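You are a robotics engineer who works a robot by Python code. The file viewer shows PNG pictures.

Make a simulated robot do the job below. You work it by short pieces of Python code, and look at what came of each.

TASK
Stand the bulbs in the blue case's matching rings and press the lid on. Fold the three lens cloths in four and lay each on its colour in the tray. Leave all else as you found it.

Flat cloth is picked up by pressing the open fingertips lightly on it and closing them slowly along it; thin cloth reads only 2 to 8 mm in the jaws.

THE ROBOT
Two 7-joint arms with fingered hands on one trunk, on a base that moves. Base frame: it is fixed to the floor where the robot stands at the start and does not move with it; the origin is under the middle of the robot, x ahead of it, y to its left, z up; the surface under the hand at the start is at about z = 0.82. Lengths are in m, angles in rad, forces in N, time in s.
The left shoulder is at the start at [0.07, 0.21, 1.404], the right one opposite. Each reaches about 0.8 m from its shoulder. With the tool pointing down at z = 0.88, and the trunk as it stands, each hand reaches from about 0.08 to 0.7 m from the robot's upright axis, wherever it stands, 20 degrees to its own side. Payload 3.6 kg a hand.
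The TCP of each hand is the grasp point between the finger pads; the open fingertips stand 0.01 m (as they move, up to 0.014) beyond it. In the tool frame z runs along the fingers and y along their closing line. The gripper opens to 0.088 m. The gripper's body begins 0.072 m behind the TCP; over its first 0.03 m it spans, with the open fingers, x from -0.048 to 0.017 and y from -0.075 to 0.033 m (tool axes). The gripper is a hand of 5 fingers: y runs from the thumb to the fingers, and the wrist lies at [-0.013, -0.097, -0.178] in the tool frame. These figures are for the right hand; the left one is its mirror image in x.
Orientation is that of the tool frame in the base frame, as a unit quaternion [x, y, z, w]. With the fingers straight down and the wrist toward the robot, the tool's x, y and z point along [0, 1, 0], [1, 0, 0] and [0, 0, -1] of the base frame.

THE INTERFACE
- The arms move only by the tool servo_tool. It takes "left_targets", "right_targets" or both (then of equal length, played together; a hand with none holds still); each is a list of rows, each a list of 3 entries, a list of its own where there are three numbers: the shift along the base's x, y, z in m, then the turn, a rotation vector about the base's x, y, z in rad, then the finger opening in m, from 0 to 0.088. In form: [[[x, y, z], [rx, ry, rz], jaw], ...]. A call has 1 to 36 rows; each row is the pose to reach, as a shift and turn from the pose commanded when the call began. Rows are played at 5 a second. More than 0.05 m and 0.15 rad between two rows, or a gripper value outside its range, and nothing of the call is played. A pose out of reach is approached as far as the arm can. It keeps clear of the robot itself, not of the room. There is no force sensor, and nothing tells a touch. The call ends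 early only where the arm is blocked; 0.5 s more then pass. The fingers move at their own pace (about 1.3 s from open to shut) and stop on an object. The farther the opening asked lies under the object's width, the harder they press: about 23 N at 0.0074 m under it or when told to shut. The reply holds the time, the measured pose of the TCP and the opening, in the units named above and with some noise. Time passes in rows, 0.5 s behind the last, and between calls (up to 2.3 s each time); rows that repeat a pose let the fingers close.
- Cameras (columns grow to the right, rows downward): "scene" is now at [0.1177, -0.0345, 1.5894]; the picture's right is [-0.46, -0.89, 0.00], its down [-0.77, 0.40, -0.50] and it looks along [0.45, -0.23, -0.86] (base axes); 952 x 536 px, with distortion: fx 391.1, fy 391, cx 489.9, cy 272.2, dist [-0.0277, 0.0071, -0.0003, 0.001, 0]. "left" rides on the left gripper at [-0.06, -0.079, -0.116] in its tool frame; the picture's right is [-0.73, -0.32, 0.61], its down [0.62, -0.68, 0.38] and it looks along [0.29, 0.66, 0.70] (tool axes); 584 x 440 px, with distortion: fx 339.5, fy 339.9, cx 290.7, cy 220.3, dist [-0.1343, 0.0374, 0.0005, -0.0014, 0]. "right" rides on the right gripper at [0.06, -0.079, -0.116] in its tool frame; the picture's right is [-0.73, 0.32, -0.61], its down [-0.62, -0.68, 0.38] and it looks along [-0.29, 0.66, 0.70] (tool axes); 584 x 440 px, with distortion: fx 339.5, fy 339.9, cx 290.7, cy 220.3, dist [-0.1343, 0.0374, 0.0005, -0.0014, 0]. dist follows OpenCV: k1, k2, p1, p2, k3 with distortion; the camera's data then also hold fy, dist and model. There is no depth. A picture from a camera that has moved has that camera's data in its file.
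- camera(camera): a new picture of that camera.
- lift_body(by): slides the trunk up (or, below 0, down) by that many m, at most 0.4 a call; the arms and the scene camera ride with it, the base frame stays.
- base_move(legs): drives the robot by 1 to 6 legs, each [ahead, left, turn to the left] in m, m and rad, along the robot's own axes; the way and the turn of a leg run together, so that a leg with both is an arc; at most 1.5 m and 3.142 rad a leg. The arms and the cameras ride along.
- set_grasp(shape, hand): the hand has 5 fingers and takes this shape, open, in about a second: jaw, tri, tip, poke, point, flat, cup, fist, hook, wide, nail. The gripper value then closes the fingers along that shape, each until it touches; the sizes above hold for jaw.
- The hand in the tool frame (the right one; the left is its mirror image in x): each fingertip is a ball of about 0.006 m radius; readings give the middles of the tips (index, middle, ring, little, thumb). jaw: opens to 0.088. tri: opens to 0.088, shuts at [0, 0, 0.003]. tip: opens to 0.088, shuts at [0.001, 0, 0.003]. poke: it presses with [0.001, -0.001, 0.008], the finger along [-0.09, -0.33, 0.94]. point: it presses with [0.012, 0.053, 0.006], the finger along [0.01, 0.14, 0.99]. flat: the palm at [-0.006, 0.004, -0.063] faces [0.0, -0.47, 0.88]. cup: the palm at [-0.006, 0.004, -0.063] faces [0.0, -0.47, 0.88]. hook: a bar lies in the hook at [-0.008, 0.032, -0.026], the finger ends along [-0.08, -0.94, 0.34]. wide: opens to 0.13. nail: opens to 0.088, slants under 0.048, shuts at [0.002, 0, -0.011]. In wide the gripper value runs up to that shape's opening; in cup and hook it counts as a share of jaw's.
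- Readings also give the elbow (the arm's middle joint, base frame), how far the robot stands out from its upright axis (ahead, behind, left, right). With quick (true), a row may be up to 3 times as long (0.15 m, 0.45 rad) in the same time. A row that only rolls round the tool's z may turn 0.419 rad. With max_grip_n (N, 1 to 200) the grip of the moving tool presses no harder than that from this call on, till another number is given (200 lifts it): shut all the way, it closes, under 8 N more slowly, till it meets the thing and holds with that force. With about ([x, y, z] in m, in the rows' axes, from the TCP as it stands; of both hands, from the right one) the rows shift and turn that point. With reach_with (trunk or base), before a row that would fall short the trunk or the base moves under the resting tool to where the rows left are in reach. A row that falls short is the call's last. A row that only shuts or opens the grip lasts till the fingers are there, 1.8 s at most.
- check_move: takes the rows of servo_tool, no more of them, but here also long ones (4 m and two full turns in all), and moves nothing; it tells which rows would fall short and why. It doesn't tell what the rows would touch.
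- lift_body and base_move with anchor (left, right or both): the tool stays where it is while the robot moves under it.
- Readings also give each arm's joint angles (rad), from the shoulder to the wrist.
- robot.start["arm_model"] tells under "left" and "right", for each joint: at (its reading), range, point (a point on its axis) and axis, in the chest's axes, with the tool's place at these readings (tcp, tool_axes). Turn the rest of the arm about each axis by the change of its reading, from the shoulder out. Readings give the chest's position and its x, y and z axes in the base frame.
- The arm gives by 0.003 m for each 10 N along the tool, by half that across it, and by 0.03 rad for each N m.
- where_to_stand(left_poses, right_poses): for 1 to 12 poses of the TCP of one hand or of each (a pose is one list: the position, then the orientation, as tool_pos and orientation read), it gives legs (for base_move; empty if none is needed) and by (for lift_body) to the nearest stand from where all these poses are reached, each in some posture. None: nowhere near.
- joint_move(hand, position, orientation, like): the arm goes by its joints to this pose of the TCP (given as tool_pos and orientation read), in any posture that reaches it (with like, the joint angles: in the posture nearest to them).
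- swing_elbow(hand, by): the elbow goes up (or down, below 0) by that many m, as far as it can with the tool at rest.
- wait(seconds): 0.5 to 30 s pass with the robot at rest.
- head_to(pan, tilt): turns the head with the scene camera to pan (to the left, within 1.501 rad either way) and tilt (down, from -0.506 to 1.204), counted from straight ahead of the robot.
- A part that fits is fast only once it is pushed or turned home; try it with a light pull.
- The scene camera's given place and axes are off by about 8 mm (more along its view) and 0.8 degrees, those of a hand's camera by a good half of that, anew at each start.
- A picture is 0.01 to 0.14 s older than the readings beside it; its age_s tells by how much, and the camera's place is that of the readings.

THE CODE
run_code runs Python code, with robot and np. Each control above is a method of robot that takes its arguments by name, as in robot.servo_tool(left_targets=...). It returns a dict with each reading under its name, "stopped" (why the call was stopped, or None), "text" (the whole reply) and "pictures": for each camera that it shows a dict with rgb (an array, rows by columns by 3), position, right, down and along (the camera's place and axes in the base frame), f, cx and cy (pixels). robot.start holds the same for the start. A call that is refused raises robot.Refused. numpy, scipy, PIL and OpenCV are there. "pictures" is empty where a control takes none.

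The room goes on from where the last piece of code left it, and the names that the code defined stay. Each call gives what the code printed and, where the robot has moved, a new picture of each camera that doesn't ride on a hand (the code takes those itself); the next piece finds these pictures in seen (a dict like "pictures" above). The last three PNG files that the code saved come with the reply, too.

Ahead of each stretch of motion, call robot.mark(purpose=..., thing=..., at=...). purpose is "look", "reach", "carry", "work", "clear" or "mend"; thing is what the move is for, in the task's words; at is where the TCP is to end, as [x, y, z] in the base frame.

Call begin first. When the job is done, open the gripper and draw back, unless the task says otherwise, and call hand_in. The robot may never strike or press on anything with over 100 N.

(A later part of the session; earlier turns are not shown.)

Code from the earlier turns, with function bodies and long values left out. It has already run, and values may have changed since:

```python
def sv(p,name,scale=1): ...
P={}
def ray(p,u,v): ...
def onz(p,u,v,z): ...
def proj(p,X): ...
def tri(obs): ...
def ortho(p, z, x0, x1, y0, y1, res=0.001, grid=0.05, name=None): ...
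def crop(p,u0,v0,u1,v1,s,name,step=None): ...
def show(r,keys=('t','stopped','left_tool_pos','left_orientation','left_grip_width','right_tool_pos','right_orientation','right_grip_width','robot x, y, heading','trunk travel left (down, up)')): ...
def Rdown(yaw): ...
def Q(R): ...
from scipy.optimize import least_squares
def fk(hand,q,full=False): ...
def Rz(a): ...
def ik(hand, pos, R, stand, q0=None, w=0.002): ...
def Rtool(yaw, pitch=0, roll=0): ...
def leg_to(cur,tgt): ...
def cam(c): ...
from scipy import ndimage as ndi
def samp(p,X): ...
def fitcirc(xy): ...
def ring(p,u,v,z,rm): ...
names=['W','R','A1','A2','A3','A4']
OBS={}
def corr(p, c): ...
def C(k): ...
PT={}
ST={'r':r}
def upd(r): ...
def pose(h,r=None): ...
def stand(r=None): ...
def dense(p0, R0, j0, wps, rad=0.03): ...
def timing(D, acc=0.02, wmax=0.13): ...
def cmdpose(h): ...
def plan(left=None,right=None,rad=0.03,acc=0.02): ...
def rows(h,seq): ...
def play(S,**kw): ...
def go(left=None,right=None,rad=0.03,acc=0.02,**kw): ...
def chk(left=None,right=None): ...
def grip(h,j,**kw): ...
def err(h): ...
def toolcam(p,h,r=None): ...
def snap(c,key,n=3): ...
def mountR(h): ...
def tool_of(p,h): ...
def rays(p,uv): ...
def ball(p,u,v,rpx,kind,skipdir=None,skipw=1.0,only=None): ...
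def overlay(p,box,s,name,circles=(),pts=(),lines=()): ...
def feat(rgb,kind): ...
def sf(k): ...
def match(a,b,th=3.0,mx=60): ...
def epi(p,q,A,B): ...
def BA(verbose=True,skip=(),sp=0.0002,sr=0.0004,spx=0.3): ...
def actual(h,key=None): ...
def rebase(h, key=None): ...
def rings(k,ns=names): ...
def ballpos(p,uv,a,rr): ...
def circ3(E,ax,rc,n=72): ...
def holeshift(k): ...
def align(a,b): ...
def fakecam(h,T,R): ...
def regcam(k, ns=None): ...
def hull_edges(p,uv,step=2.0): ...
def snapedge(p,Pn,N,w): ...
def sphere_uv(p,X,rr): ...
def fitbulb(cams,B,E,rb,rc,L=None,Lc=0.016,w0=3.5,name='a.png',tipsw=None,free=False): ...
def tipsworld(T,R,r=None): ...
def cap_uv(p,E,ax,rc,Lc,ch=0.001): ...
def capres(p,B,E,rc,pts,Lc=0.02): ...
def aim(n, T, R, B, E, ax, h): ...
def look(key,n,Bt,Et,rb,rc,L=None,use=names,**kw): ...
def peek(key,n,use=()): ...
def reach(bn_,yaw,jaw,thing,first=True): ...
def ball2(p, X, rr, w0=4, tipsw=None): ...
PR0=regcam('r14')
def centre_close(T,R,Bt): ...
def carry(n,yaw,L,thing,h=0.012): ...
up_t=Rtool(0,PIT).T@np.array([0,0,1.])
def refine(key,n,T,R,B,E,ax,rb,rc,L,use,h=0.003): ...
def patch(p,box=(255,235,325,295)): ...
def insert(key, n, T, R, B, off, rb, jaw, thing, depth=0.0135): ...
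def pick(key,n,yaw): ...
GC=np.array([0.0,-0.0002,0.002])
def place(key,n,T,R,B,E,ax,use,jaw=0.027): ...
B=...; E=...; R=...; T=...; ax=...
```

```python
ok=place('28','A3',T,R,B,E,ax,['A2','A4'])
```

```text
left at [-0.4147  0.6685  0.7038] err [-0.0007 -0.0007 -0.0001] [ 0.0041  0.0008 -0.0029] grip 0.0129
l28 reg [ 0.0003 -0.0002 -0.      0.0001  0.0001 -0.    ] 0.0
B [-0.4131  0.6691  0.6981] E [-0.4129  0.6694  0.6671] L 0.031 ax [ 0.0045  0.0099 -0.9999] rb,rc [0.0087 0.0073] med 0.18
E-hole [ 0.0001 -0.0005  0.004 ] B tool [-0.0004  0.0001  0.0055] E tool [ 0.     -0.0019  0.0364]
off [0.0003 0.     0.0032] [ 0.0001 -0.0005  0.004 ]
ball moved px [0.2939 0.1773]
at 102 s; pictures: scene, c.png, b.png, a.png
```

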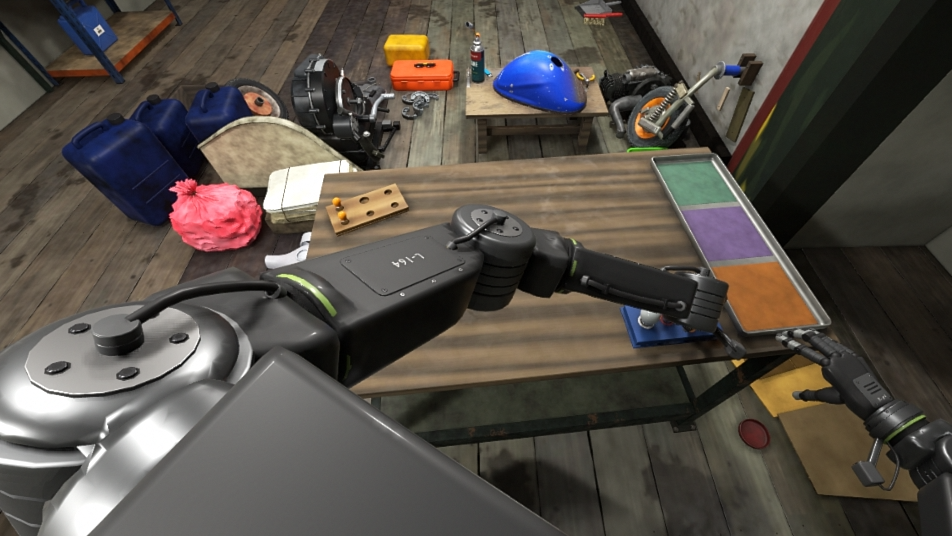

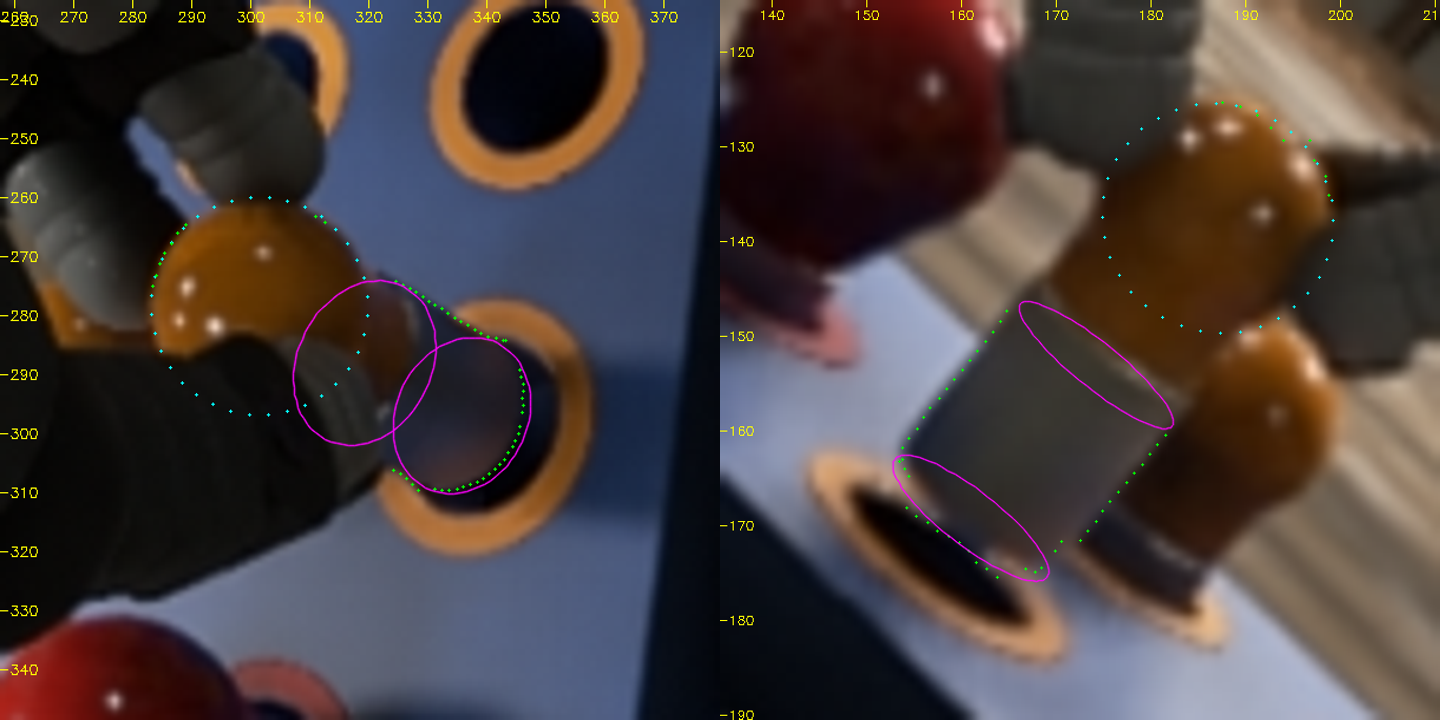

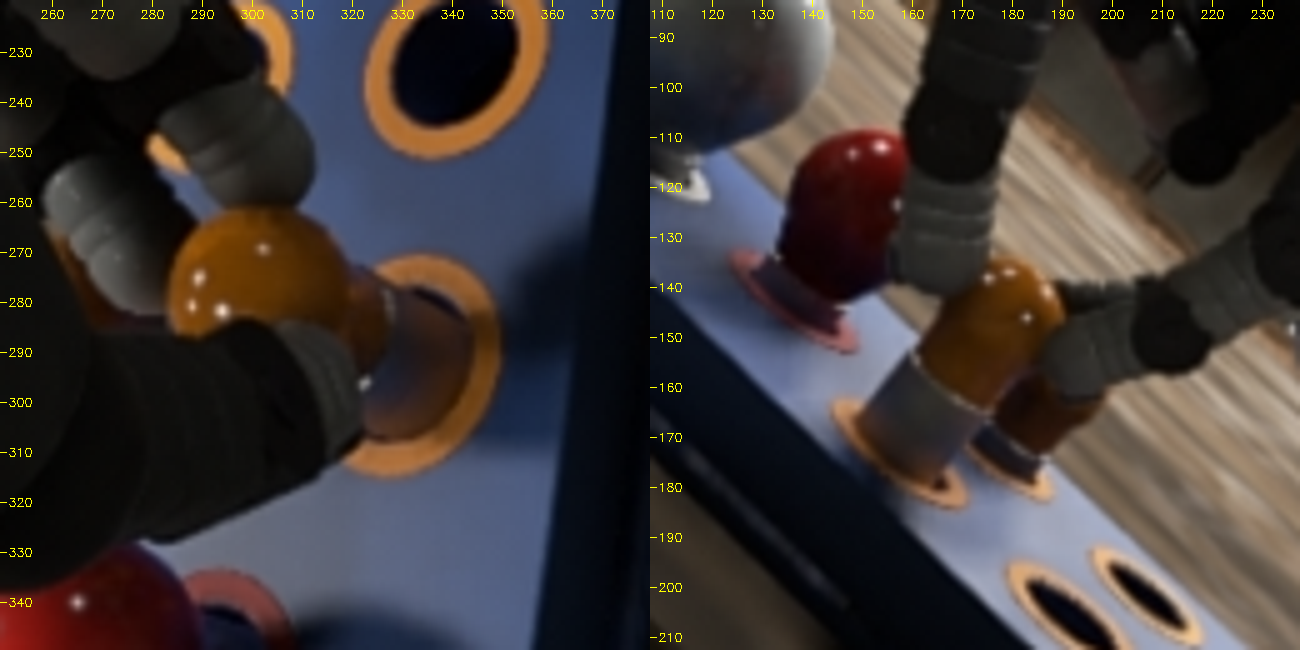

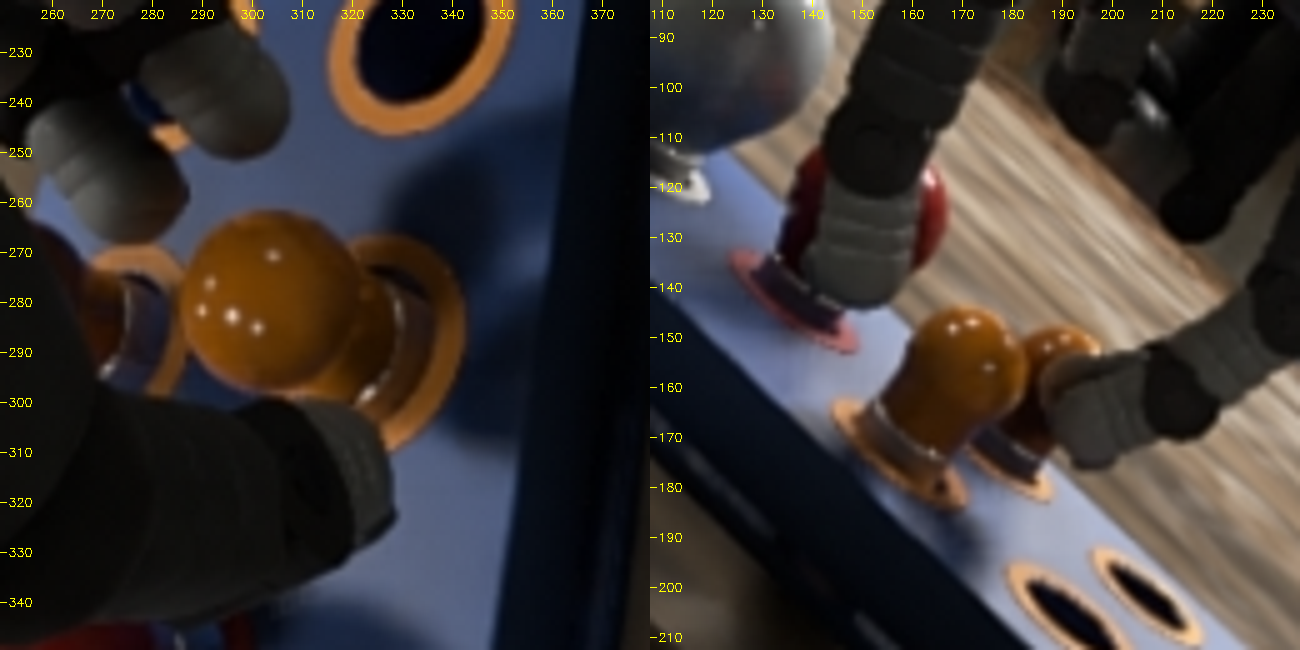

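```python
def rect(c,yaw,a,b,z):
    ex=np.array([np.cos(yaw),np.sin(yaw),0]);ey=np.array([-np.sin(yaw),np.cos(yaw),0]);c=np.array([c[0],c[1],z])
    return np.array([c+sa*a*ex+sb*b*ey for sa,sb in ((-1,-1),(1,-1),(1,1),(-1,1),(-1,-1))])
def seg(A,B,n=30): return A+(B-A)*np.linspace(0,1,n)[:,None]
def poly(Rc,n=20): return np.vstack([seg(Rc[i],Rc[i+1],n) for i in range(len(Rc)-1)])
ZC=PT['A1'][2]
p7=regcam('l7');p11=regcam('l11')
for p,uv in [(p7,(474,99.7)),(p7,(408.3,302)),(p7,(536.3,347.3)),(p11,(359,177.5)),(p11,(463.2,172.8)),(p11,(277,398)),(PR0,(47.5,77.5)),(PR0,(231,218.5))]: print(onz(p,*uv,ZC))
crop(P['r14'],10,60,130,160,10,'a.png');crop(P['r14'],150,180,270,280,10,'b.png');crop(P['l11'],430,150,510,230,10,'c.png')
```

```text
l7 reg [ 0.0002 -0.0009 -0.0007  0.0005  0.0003 -0.    ] 0.02
l11 reg [ 0.0007  0.0001  0.0005 -0.0002 -0.0001  0.0001] 0.04
[-0.3539  0.7245  0.6631]
[-0.5146  0.7291  0.6631]
[-0.517   0.6526  0.6631]
[-0.3542  0.7243  0.6631]
[-0.3563  0.6482  0.6631]
[-0.5142  0.7284  0.6631]
[-0.516   0.6534  0.6631]
[-0.3523  0.7168  0.6631]
at 102 s; pictures: a.png, b.png, c.png
```

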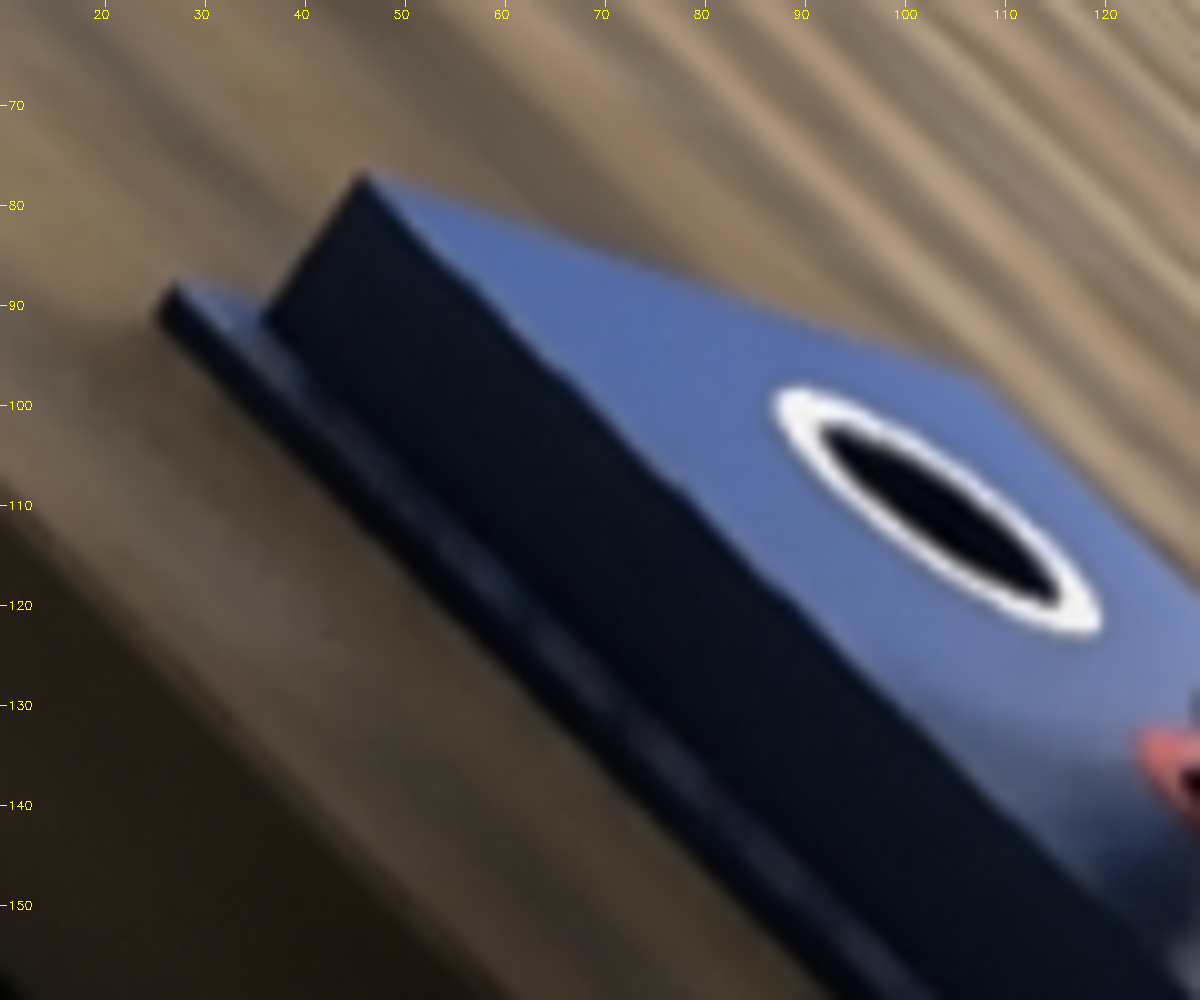

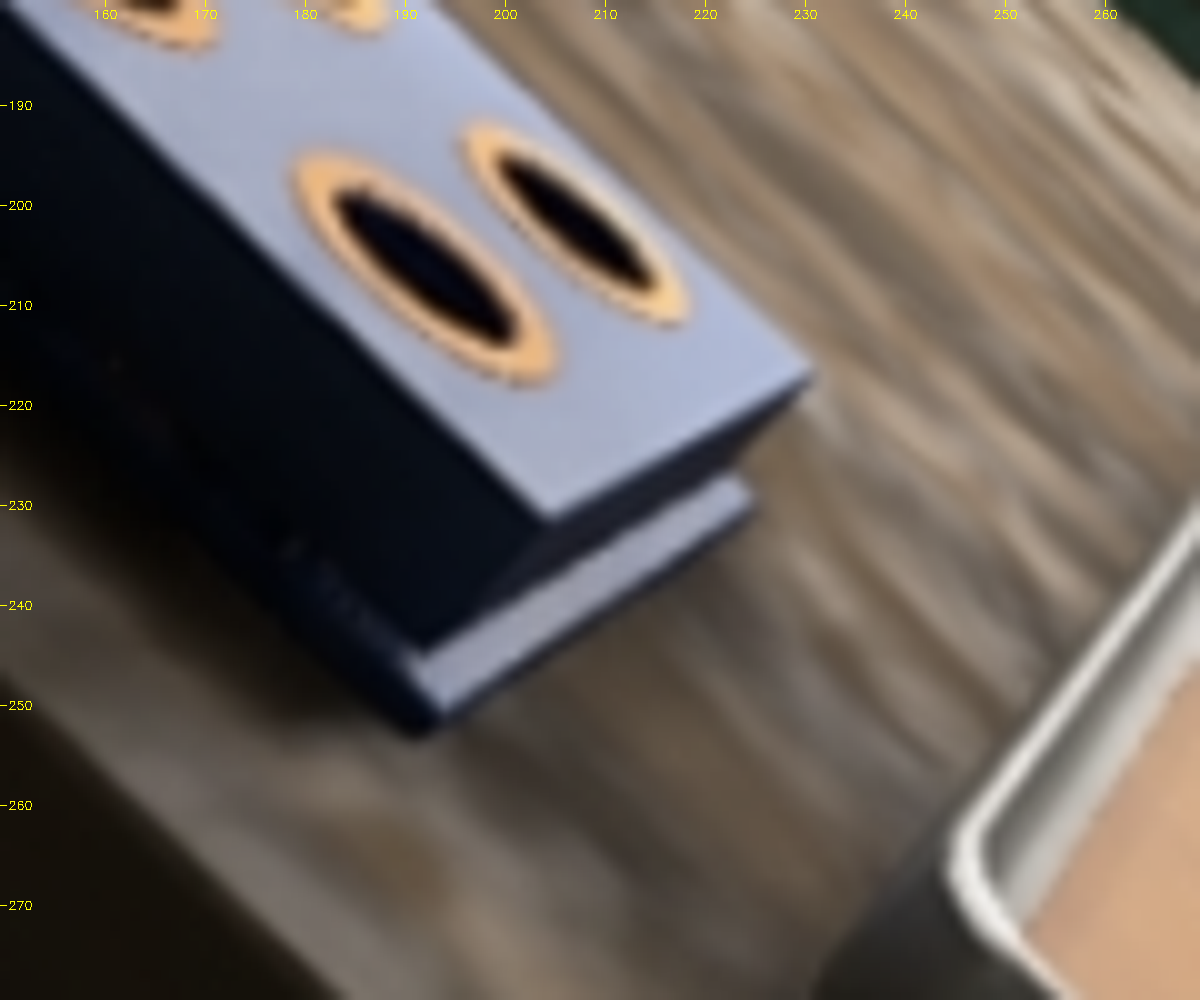

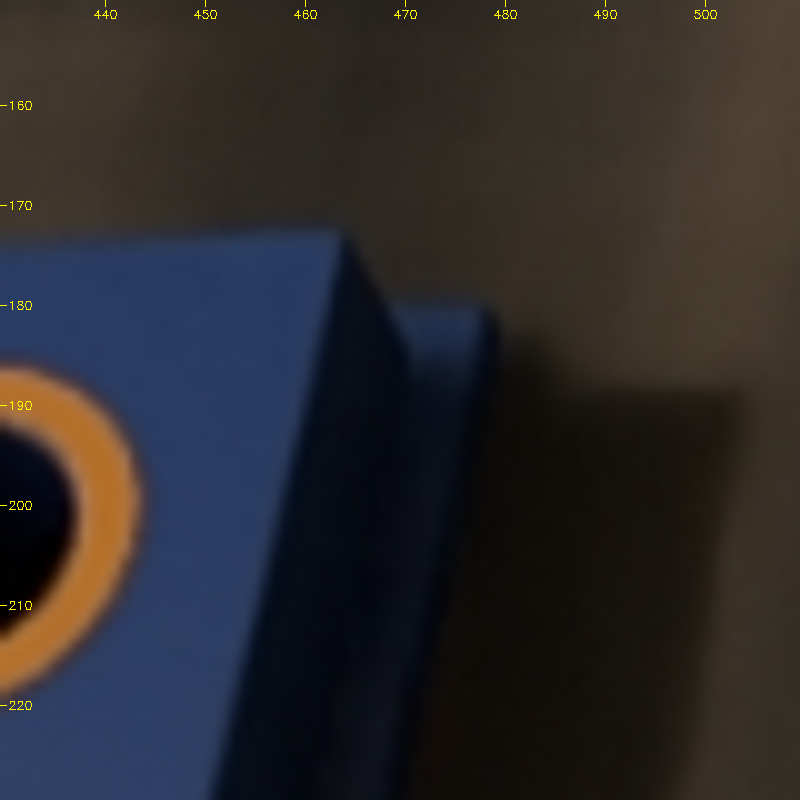

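```python
CASE=dict(c=np.array([-0.4354,0.6885]),yaw=-0.029,a=0.0803,b=0.0381)
def case_model():
    Rc=rect(CASE['c'],CASE['yaw'],CASE['a'],CASE['b'],ZC);X=[];D=[]
    for i in range(4):
        s=seg(Rc[i],Rc[i+1],42 if i%2==0 else 22)[1:-1];X+=list(s);D+=[(Rc[i+1]-Rc[i])/np.linalg.norm(Rc[i+1]-Rc[i])]*len(s)
    for n in names:
        for a in np.linspace(0,2*np.pi,30,endpoint=False):
            X.append(PT[n]+(0.0149 if n=='W' else 0.0124)*np.array([np.cos(a),np.sin(a),0]));D.append([-np.sin(a),np.cos(a),0])
    return np.array(X),np.array(D)
def edges_of(p,X,D,w):
    uv=proj(p,X);t=proj(p,X+0.0005*D)-uv;N=np.c_[t[:,1],-t[:,0]];N/=np.linalg.norm(N,axis=1)[:,None]
    F=np.sqrt(p['rgb'].astype(float)+4);ts=np.arange(-w-1.5,w+1.5,0.1)
    U=uv[:,None,:]+ts[None,:,None]*N[:,None,:]
    S=np.stack([ndi.map_coordinates(F[...,c],[U[...,1],U[...,0]],order=1) for c in range(3)],2)
    g=np.linalg.norm(ndi.gaussian_filter1d(S,5,axis=1,order=1),axis=2)*10*np.exp(-0.5*(ts/(1.5*w))**2)
    j=g.argmax(1);H,W=p['rgb'].shape[:2]
    ok=(np.abs(ts[j])<w)&(g.max(1)>0.5)&(uv[:,0]>6)&(uv[:,0]<W-6)&(uv[:,1]>6)&(uv[:,1]<H-6)
    return ok,uv+ts[j][:,None]*N,N
def regedge(k,p0=None):
    X,D=case_model();d=np.zeros(6);p0=p0 or C(k)
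    for w in (4,3,2,1.3,1.0):
        ok,U,N=edges_of(corr(p0,d),X,D,w)
        s=least_squares(lambda d:np.r_[((proj(corr(p0,d),X[ok])-U[ok])*N[ok]).sum(1),0.4*d[:3]/0.0012,0.4*d[3:]/0.0012],d,x_scale=0.001,loss='cauchy',f_scale=0.3);d=s.x
    print(k,'edge reg',d,int((np.abs(s.fun[:-6])<0.4).sum()));return corr(p0,d)
for k in ('l11','l25','l27','l28'): regcam(k);regedge(k)
regcam('r14');regedge('r14');regedge('r28',dict(C('r14'),rgb=P['r28']['rgb']))
def look(key,n,Bt,Et,rb,rc,L=None,use=names,**kw):
    T,R=actual('left','l'+key);snap('right','r'+key)
    pl=regedge('l'+key);pr=dict(PR0,rgb=P['r'+key]['rgb'])
    dT=pl['position']-C('l'+key)['position']
    B,E,ax=fitbulb([pl,pr],T+dT+R@Bt,T+dT+R@Et,rb,rc,L,tipsw=tipsworld(T+dT,R),**kw)
    print('E-hole',E-PT[n],'B tool',R.T@(B-T-dT),'E tool',R.T@(E-T-dT))
    return T+dT,R,B,E,ax
PT['b1']=onz(regcam('l26',['b2']),*OBS[('l26','b1')],0.6807);print(PT['b1'])
GC=np.array([-0.0004,-0.0008,0.0006])
if pick('29','b1',1.7):
    carry('A2',0.8,0.031,'amber bulb',h=0.009);err('left')
    T,R,B,E,ax=look('30','A2',GC,GC-0.031*up_t,0.0087,0.0073,0.031,w0=5,Lc=0.014)
```

```text
l11 reg [ 0.0007  0.0001  0.0005 -0.0002 -0.0001  0.0001] 0.04
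l11 edge reg [0.0005 0.0002 0.0008 0.0001 0.0006 0.0007] 262
l25 reg [ 0.0006 -0.001  -0.0005 -0.0002  0.0001 -0.0005] 0.06
l25 edge reg [ 0.0004 -0.0009 -0.0007  0.0003  0.0003 -0.0012] 188
l27 reg [ 0.0006 -0.0013 -0.      0.0003  0.0002 -0.0001] 0.01
l27 edge reg [-0.0006 -0.0013 -0.0007 -0.      0.0049 -0.0021] 144
l28 reg [ 0.0003 -0.0002 -0.      0.0001  0.0001 -0.    ] 0.0
l28 edge reg [-0.0001 -0.0002 -0.0015  0.0002 -0.     -0.0009] 154
r14 reg [ 0.0001 -0.0011  0.0014  0.0007 -0.0004 -0.0002] 0.16
r14 edge reg [ 0.0005 -0.0023  0.003  -0.0009 -0.0023 -0.0016] 204
r28 edge reg [ 0.0011 -0.0021  0.0031 -0.0002 -0.0045 -0.0014] 187
l26 reg [ 0.0006 -0.0007  0.0001  0.0001  0.0001 -0.    ] 0.0
[-1.0584  1.0231  0.6807]
b1 [301.0238 280.0879] 0.0534 40 [ 0.0007  0.0004 -0.0001]
l29 reg [-0.0005  0.0006 -0.0001 -0.0001 -0.0001  0.    ] 0.0
ball in tool [-0.001  -0.0022  0.003 ]
left at [-1.0582  1.0228  0.6794] err [ 0.     -0.0014 -0.0019] [0.001  0.0011 0.0001] grip 0.0114
left at [-0.3743  0.7025  0.7023] err [ 0.0015 -0.003  -0.0015] [ 0.0049 -0.001   0.0025] grip 0.0091
l30 edge reg [-0.0005  0.0003  0.0002 -0.0004 -0.0004 -0.    ] 132
B [-0.3735  0.7035  0.7042] E [-0.3732  0.7048  0.6732] L 0.031 ax [ 0.0084  0.042  -0.9991] rb,rc [0.0087 0.0073] med 0.1
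E-hole [0.0028 0.0001 0.0101] B tool [-0.0003  0.0014 -0.0002] E tool [ 0.0004 -0.0013  0.0307]
at 116 s; pictures: scene, b.png, a.png
```

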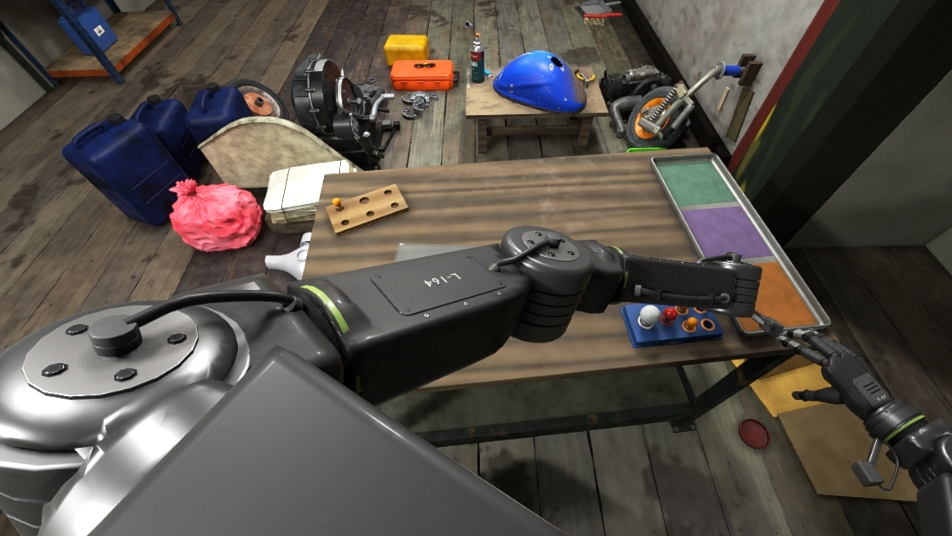

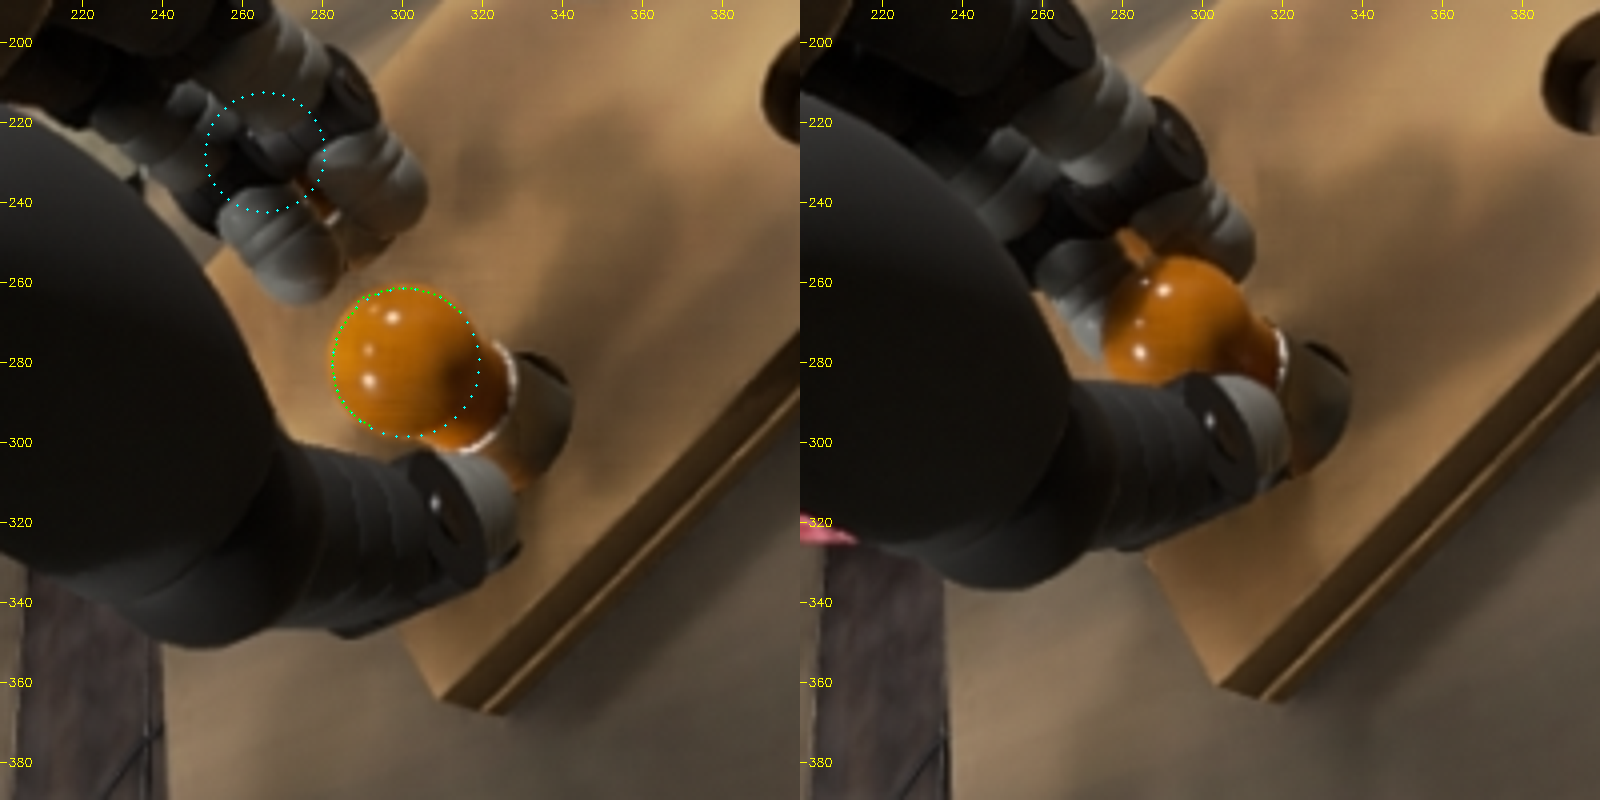

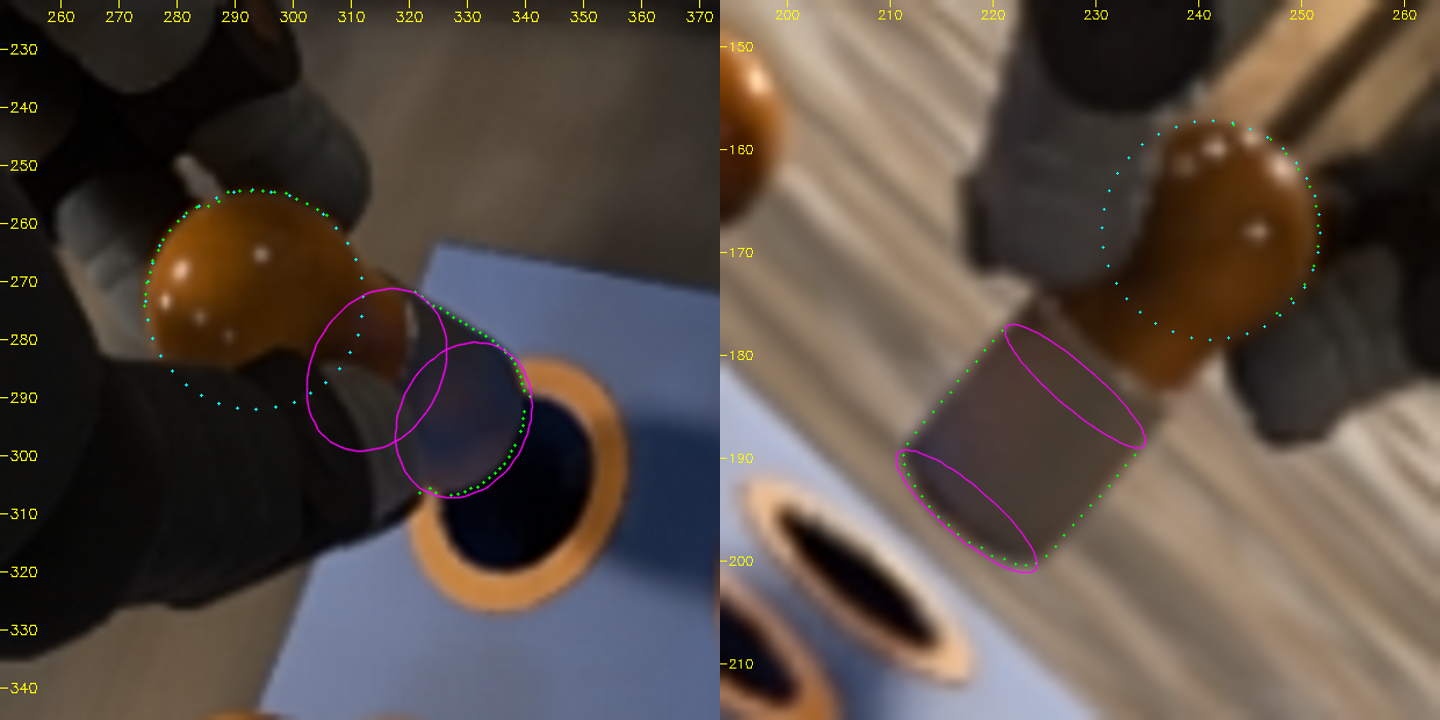

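```python
ok=place('31','A2',T,R,B,E,ax,['A4'])
```

```text
left at [-0.3789  0.7049  0.6963] err [-0.0018  0.0009 -0.001 ] [-0.0007  0.0006 -0.0008] grip 0.0091
l31 edge reg [ 0.0005 -0.     -0.0008  0.0002  0.0007  0.0003] 136
B [-0.3773  0.7056  0.6982] E [-0.3772  0.7057  0.6672] L 0.0309 ax [ 0.0035  0.0018 -1.    ] rb,rc [0.0087 0.0073] med 0.11
E-hole [-0.0011  0.0009  0.0041] B tool [-0.0006  0.0011 -0.0005] E tool [-0.     -0.0014  0.0304]
off [-0.0014  0.0013  0.0038] [-0.0011  0.0009  0.0041]
ball moved px [-0.0481  0.0669]
at 121 s; pictures: scene, c.png, b.png, a.png
```

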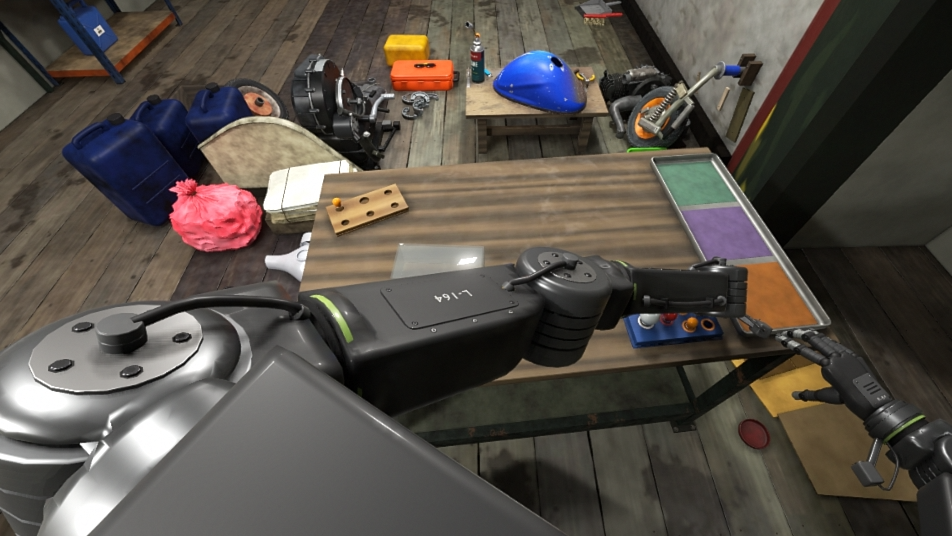

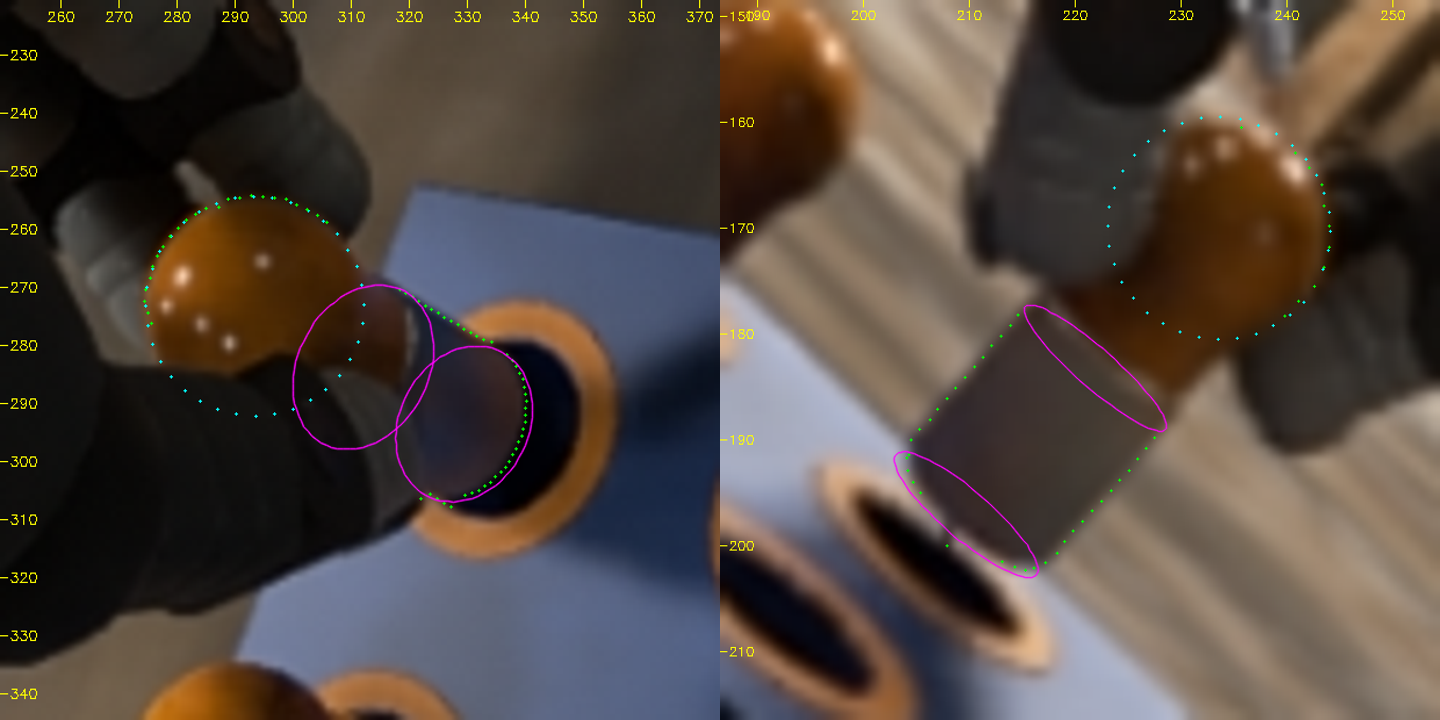

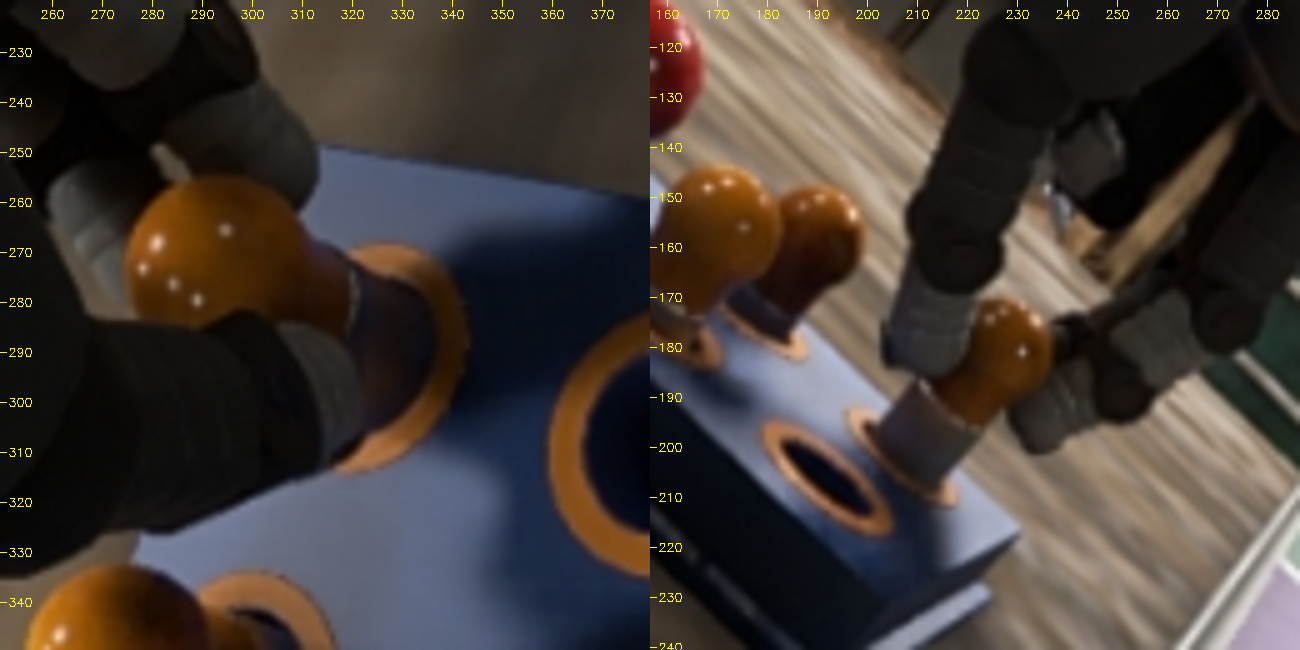

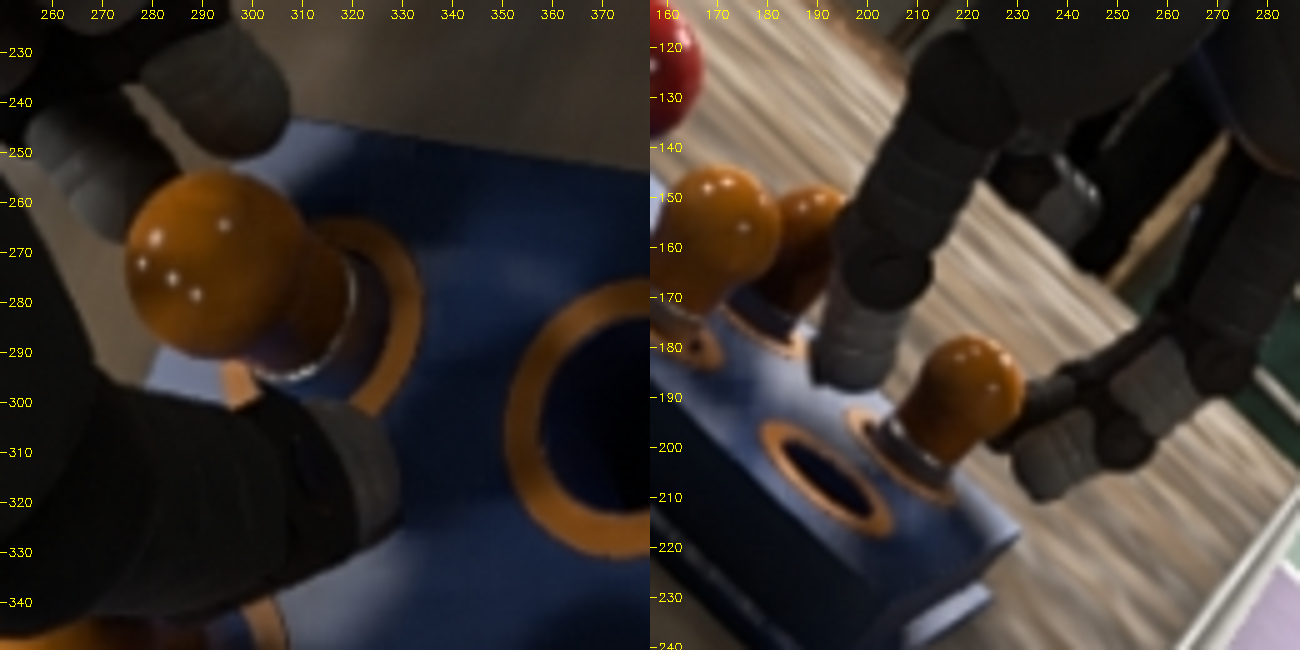

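```python
GC=np.array([-0.0003,-0.0001,0.0008])
if pick('32','b3',1.7):
    carry('A4',0.56,0.031,'amber bulb',h=0.009);err('left')
    T,R,B,E,ax=look('33','A4',GC,GC-0.031*up_t,0.0087,0.0073,0.031,w0=5,Lc=0.014)
```

```text
b3 [301.0176 278.2158] 0.0526 44 [-0.0025  0.0016 -0.0028]
l32 reg [ 0.0005 -0.0008  0.0001  0.0002  0.0001 -0.    ] 0.0
ball in tool [-0.002  -0.0021  0.0018]
left at [-1.0725  1.0672  0.6804] err [ 0.0027 -0.0006 -0.0012] [0.0006 0.0018 0.0004] grip 0.007
left at [-0.3744  0.6673  0.703 ] err [ 0.0028 -0.0018 -0.0009] [-0.0026  0.0015  0.001 ] grip 0.0074
l33 edge reg [-0.0001 -0.0013  0.0008 -0.0002 -0.0002 -0.0012] 112
B [-0.3741  0.6691  0.704 ] E [-0.3732  0.6698  0.673 ] L 0.031 ax [ 0.0291  0.0218 -0.9993] rb,rc [0.0087 0.0073] med 0.18
E-hole [0.0038 0.001  0.0099] B tool [0.0006 0.0015 0.0004] E tool [ 0.0008 -0.001   0.0313]
at 136 s; pictures: scene, b.png, a.png
```

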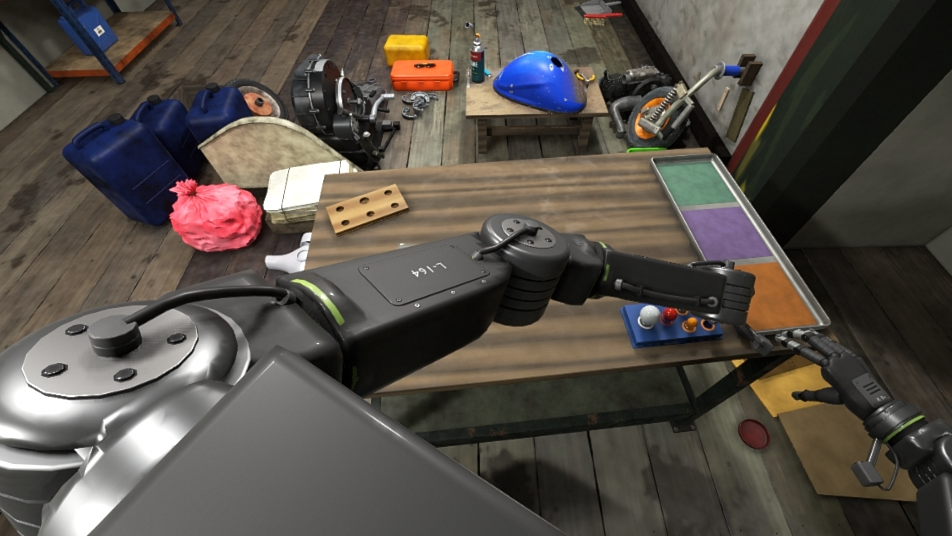

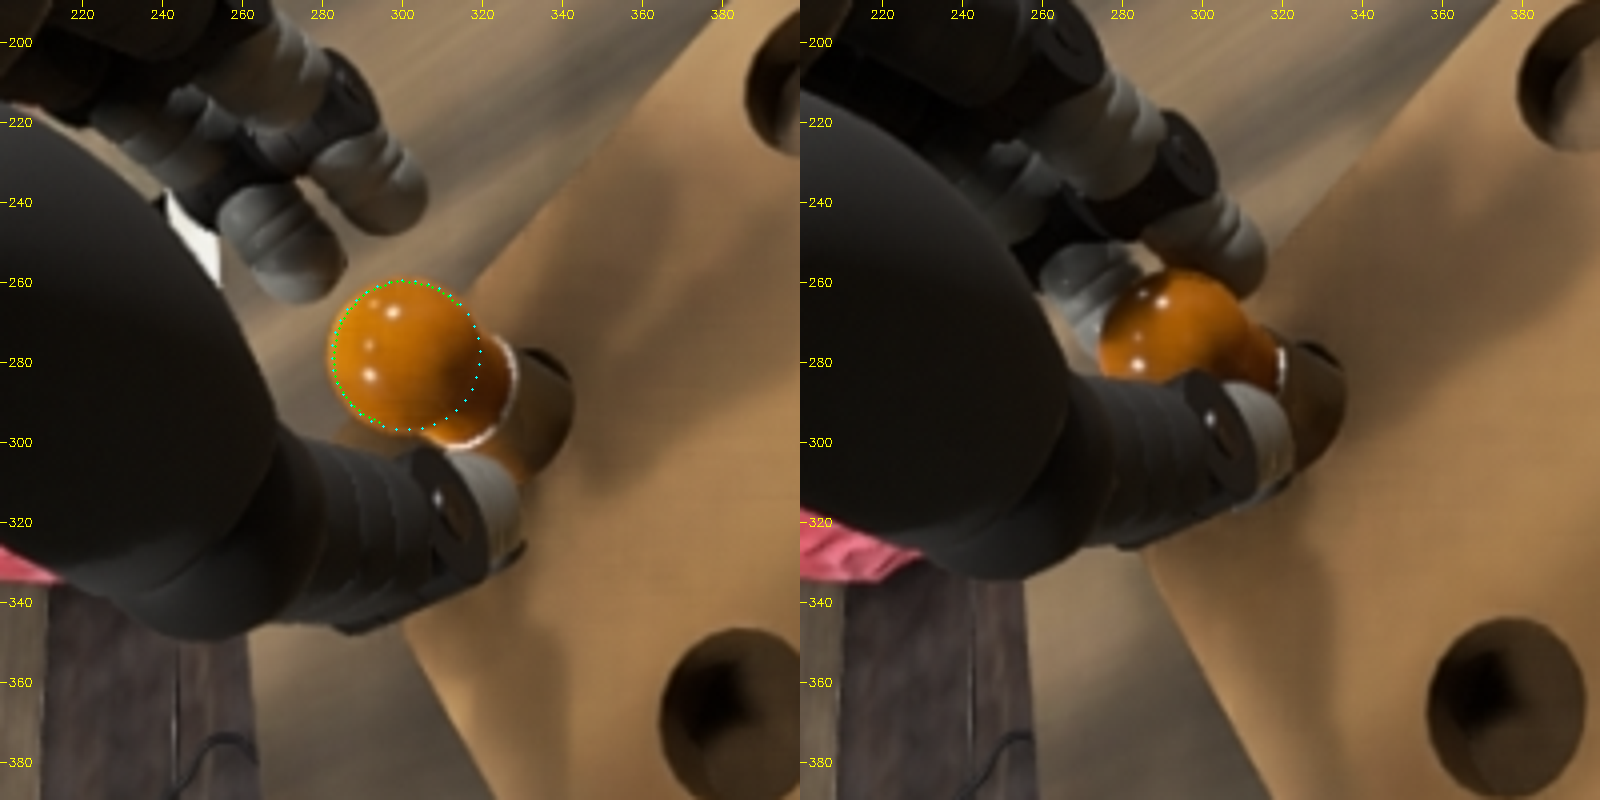

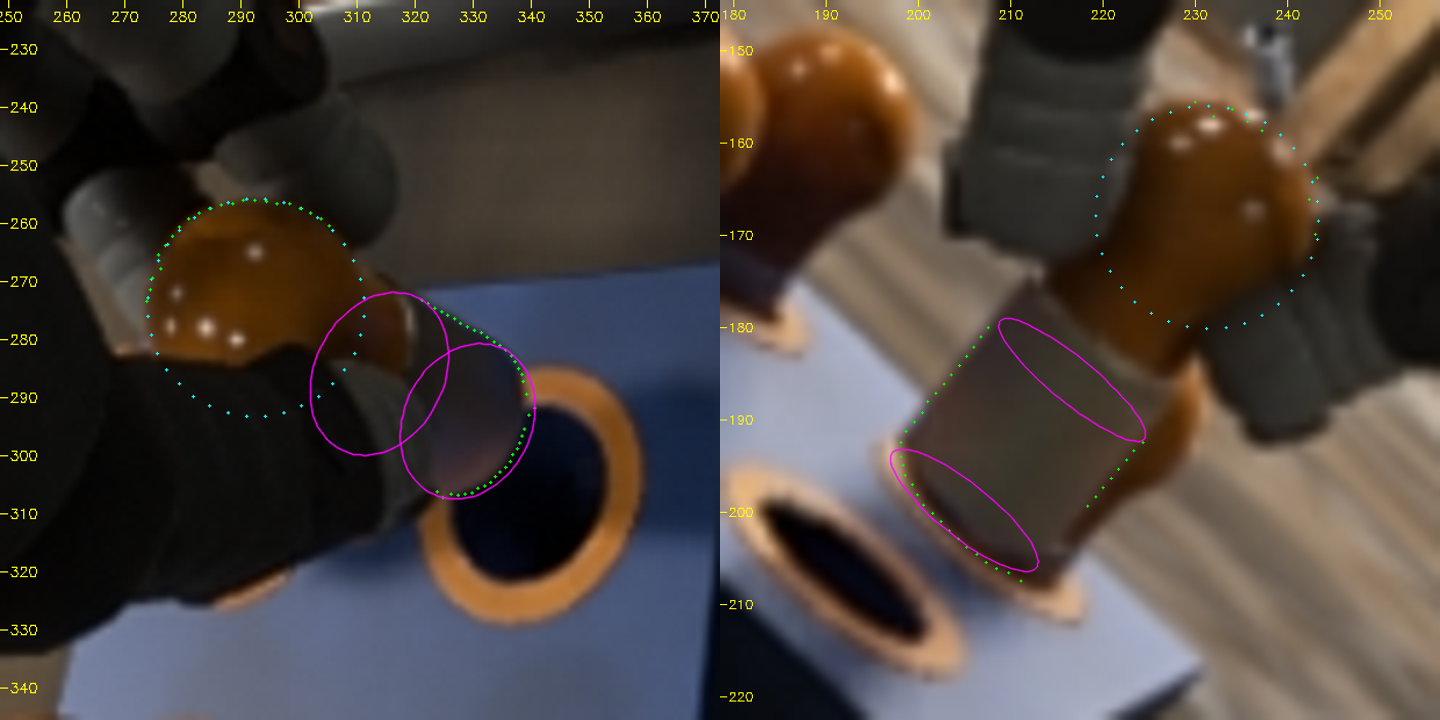

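```python
ok=place('34','A4',T,R,B,E,ax,[])
crop(P['s11'] if False else seen['scene'],380,230,500,310,1,'_x.png')
```

```text
left at [-0.3784  0.6684  0.6968] err [-0.0004  0.0009 -0.0011] [ 0.0073  0.0009 -0.0009] grip 0.0074
l34 edge reg [-0.0012 -0.0001 -0.0003 -0.0001 -0.      0.    ] 111
B [-0.3776  0.6689  0.6975] E [-0.3774  0.6696  0.6666] L 0.031 ax [ 0.0072  0.0216 -0.9997] rb,rc [0.0087 0.0075] med 0.12
E-hole [-0.0003  0.0008  0.0034] B tool [0.0005 0.0012 0.0003] E tool [ 0.0009 -0.0008  0.0312]
off [-0.0003  0.0005  0.0033] [-0.0003  0.0008  0.0034]
ball moved px [-0.0104 -0.001 ]
at 140 s; pictures: scene, b.png, a.png, _x.png
```

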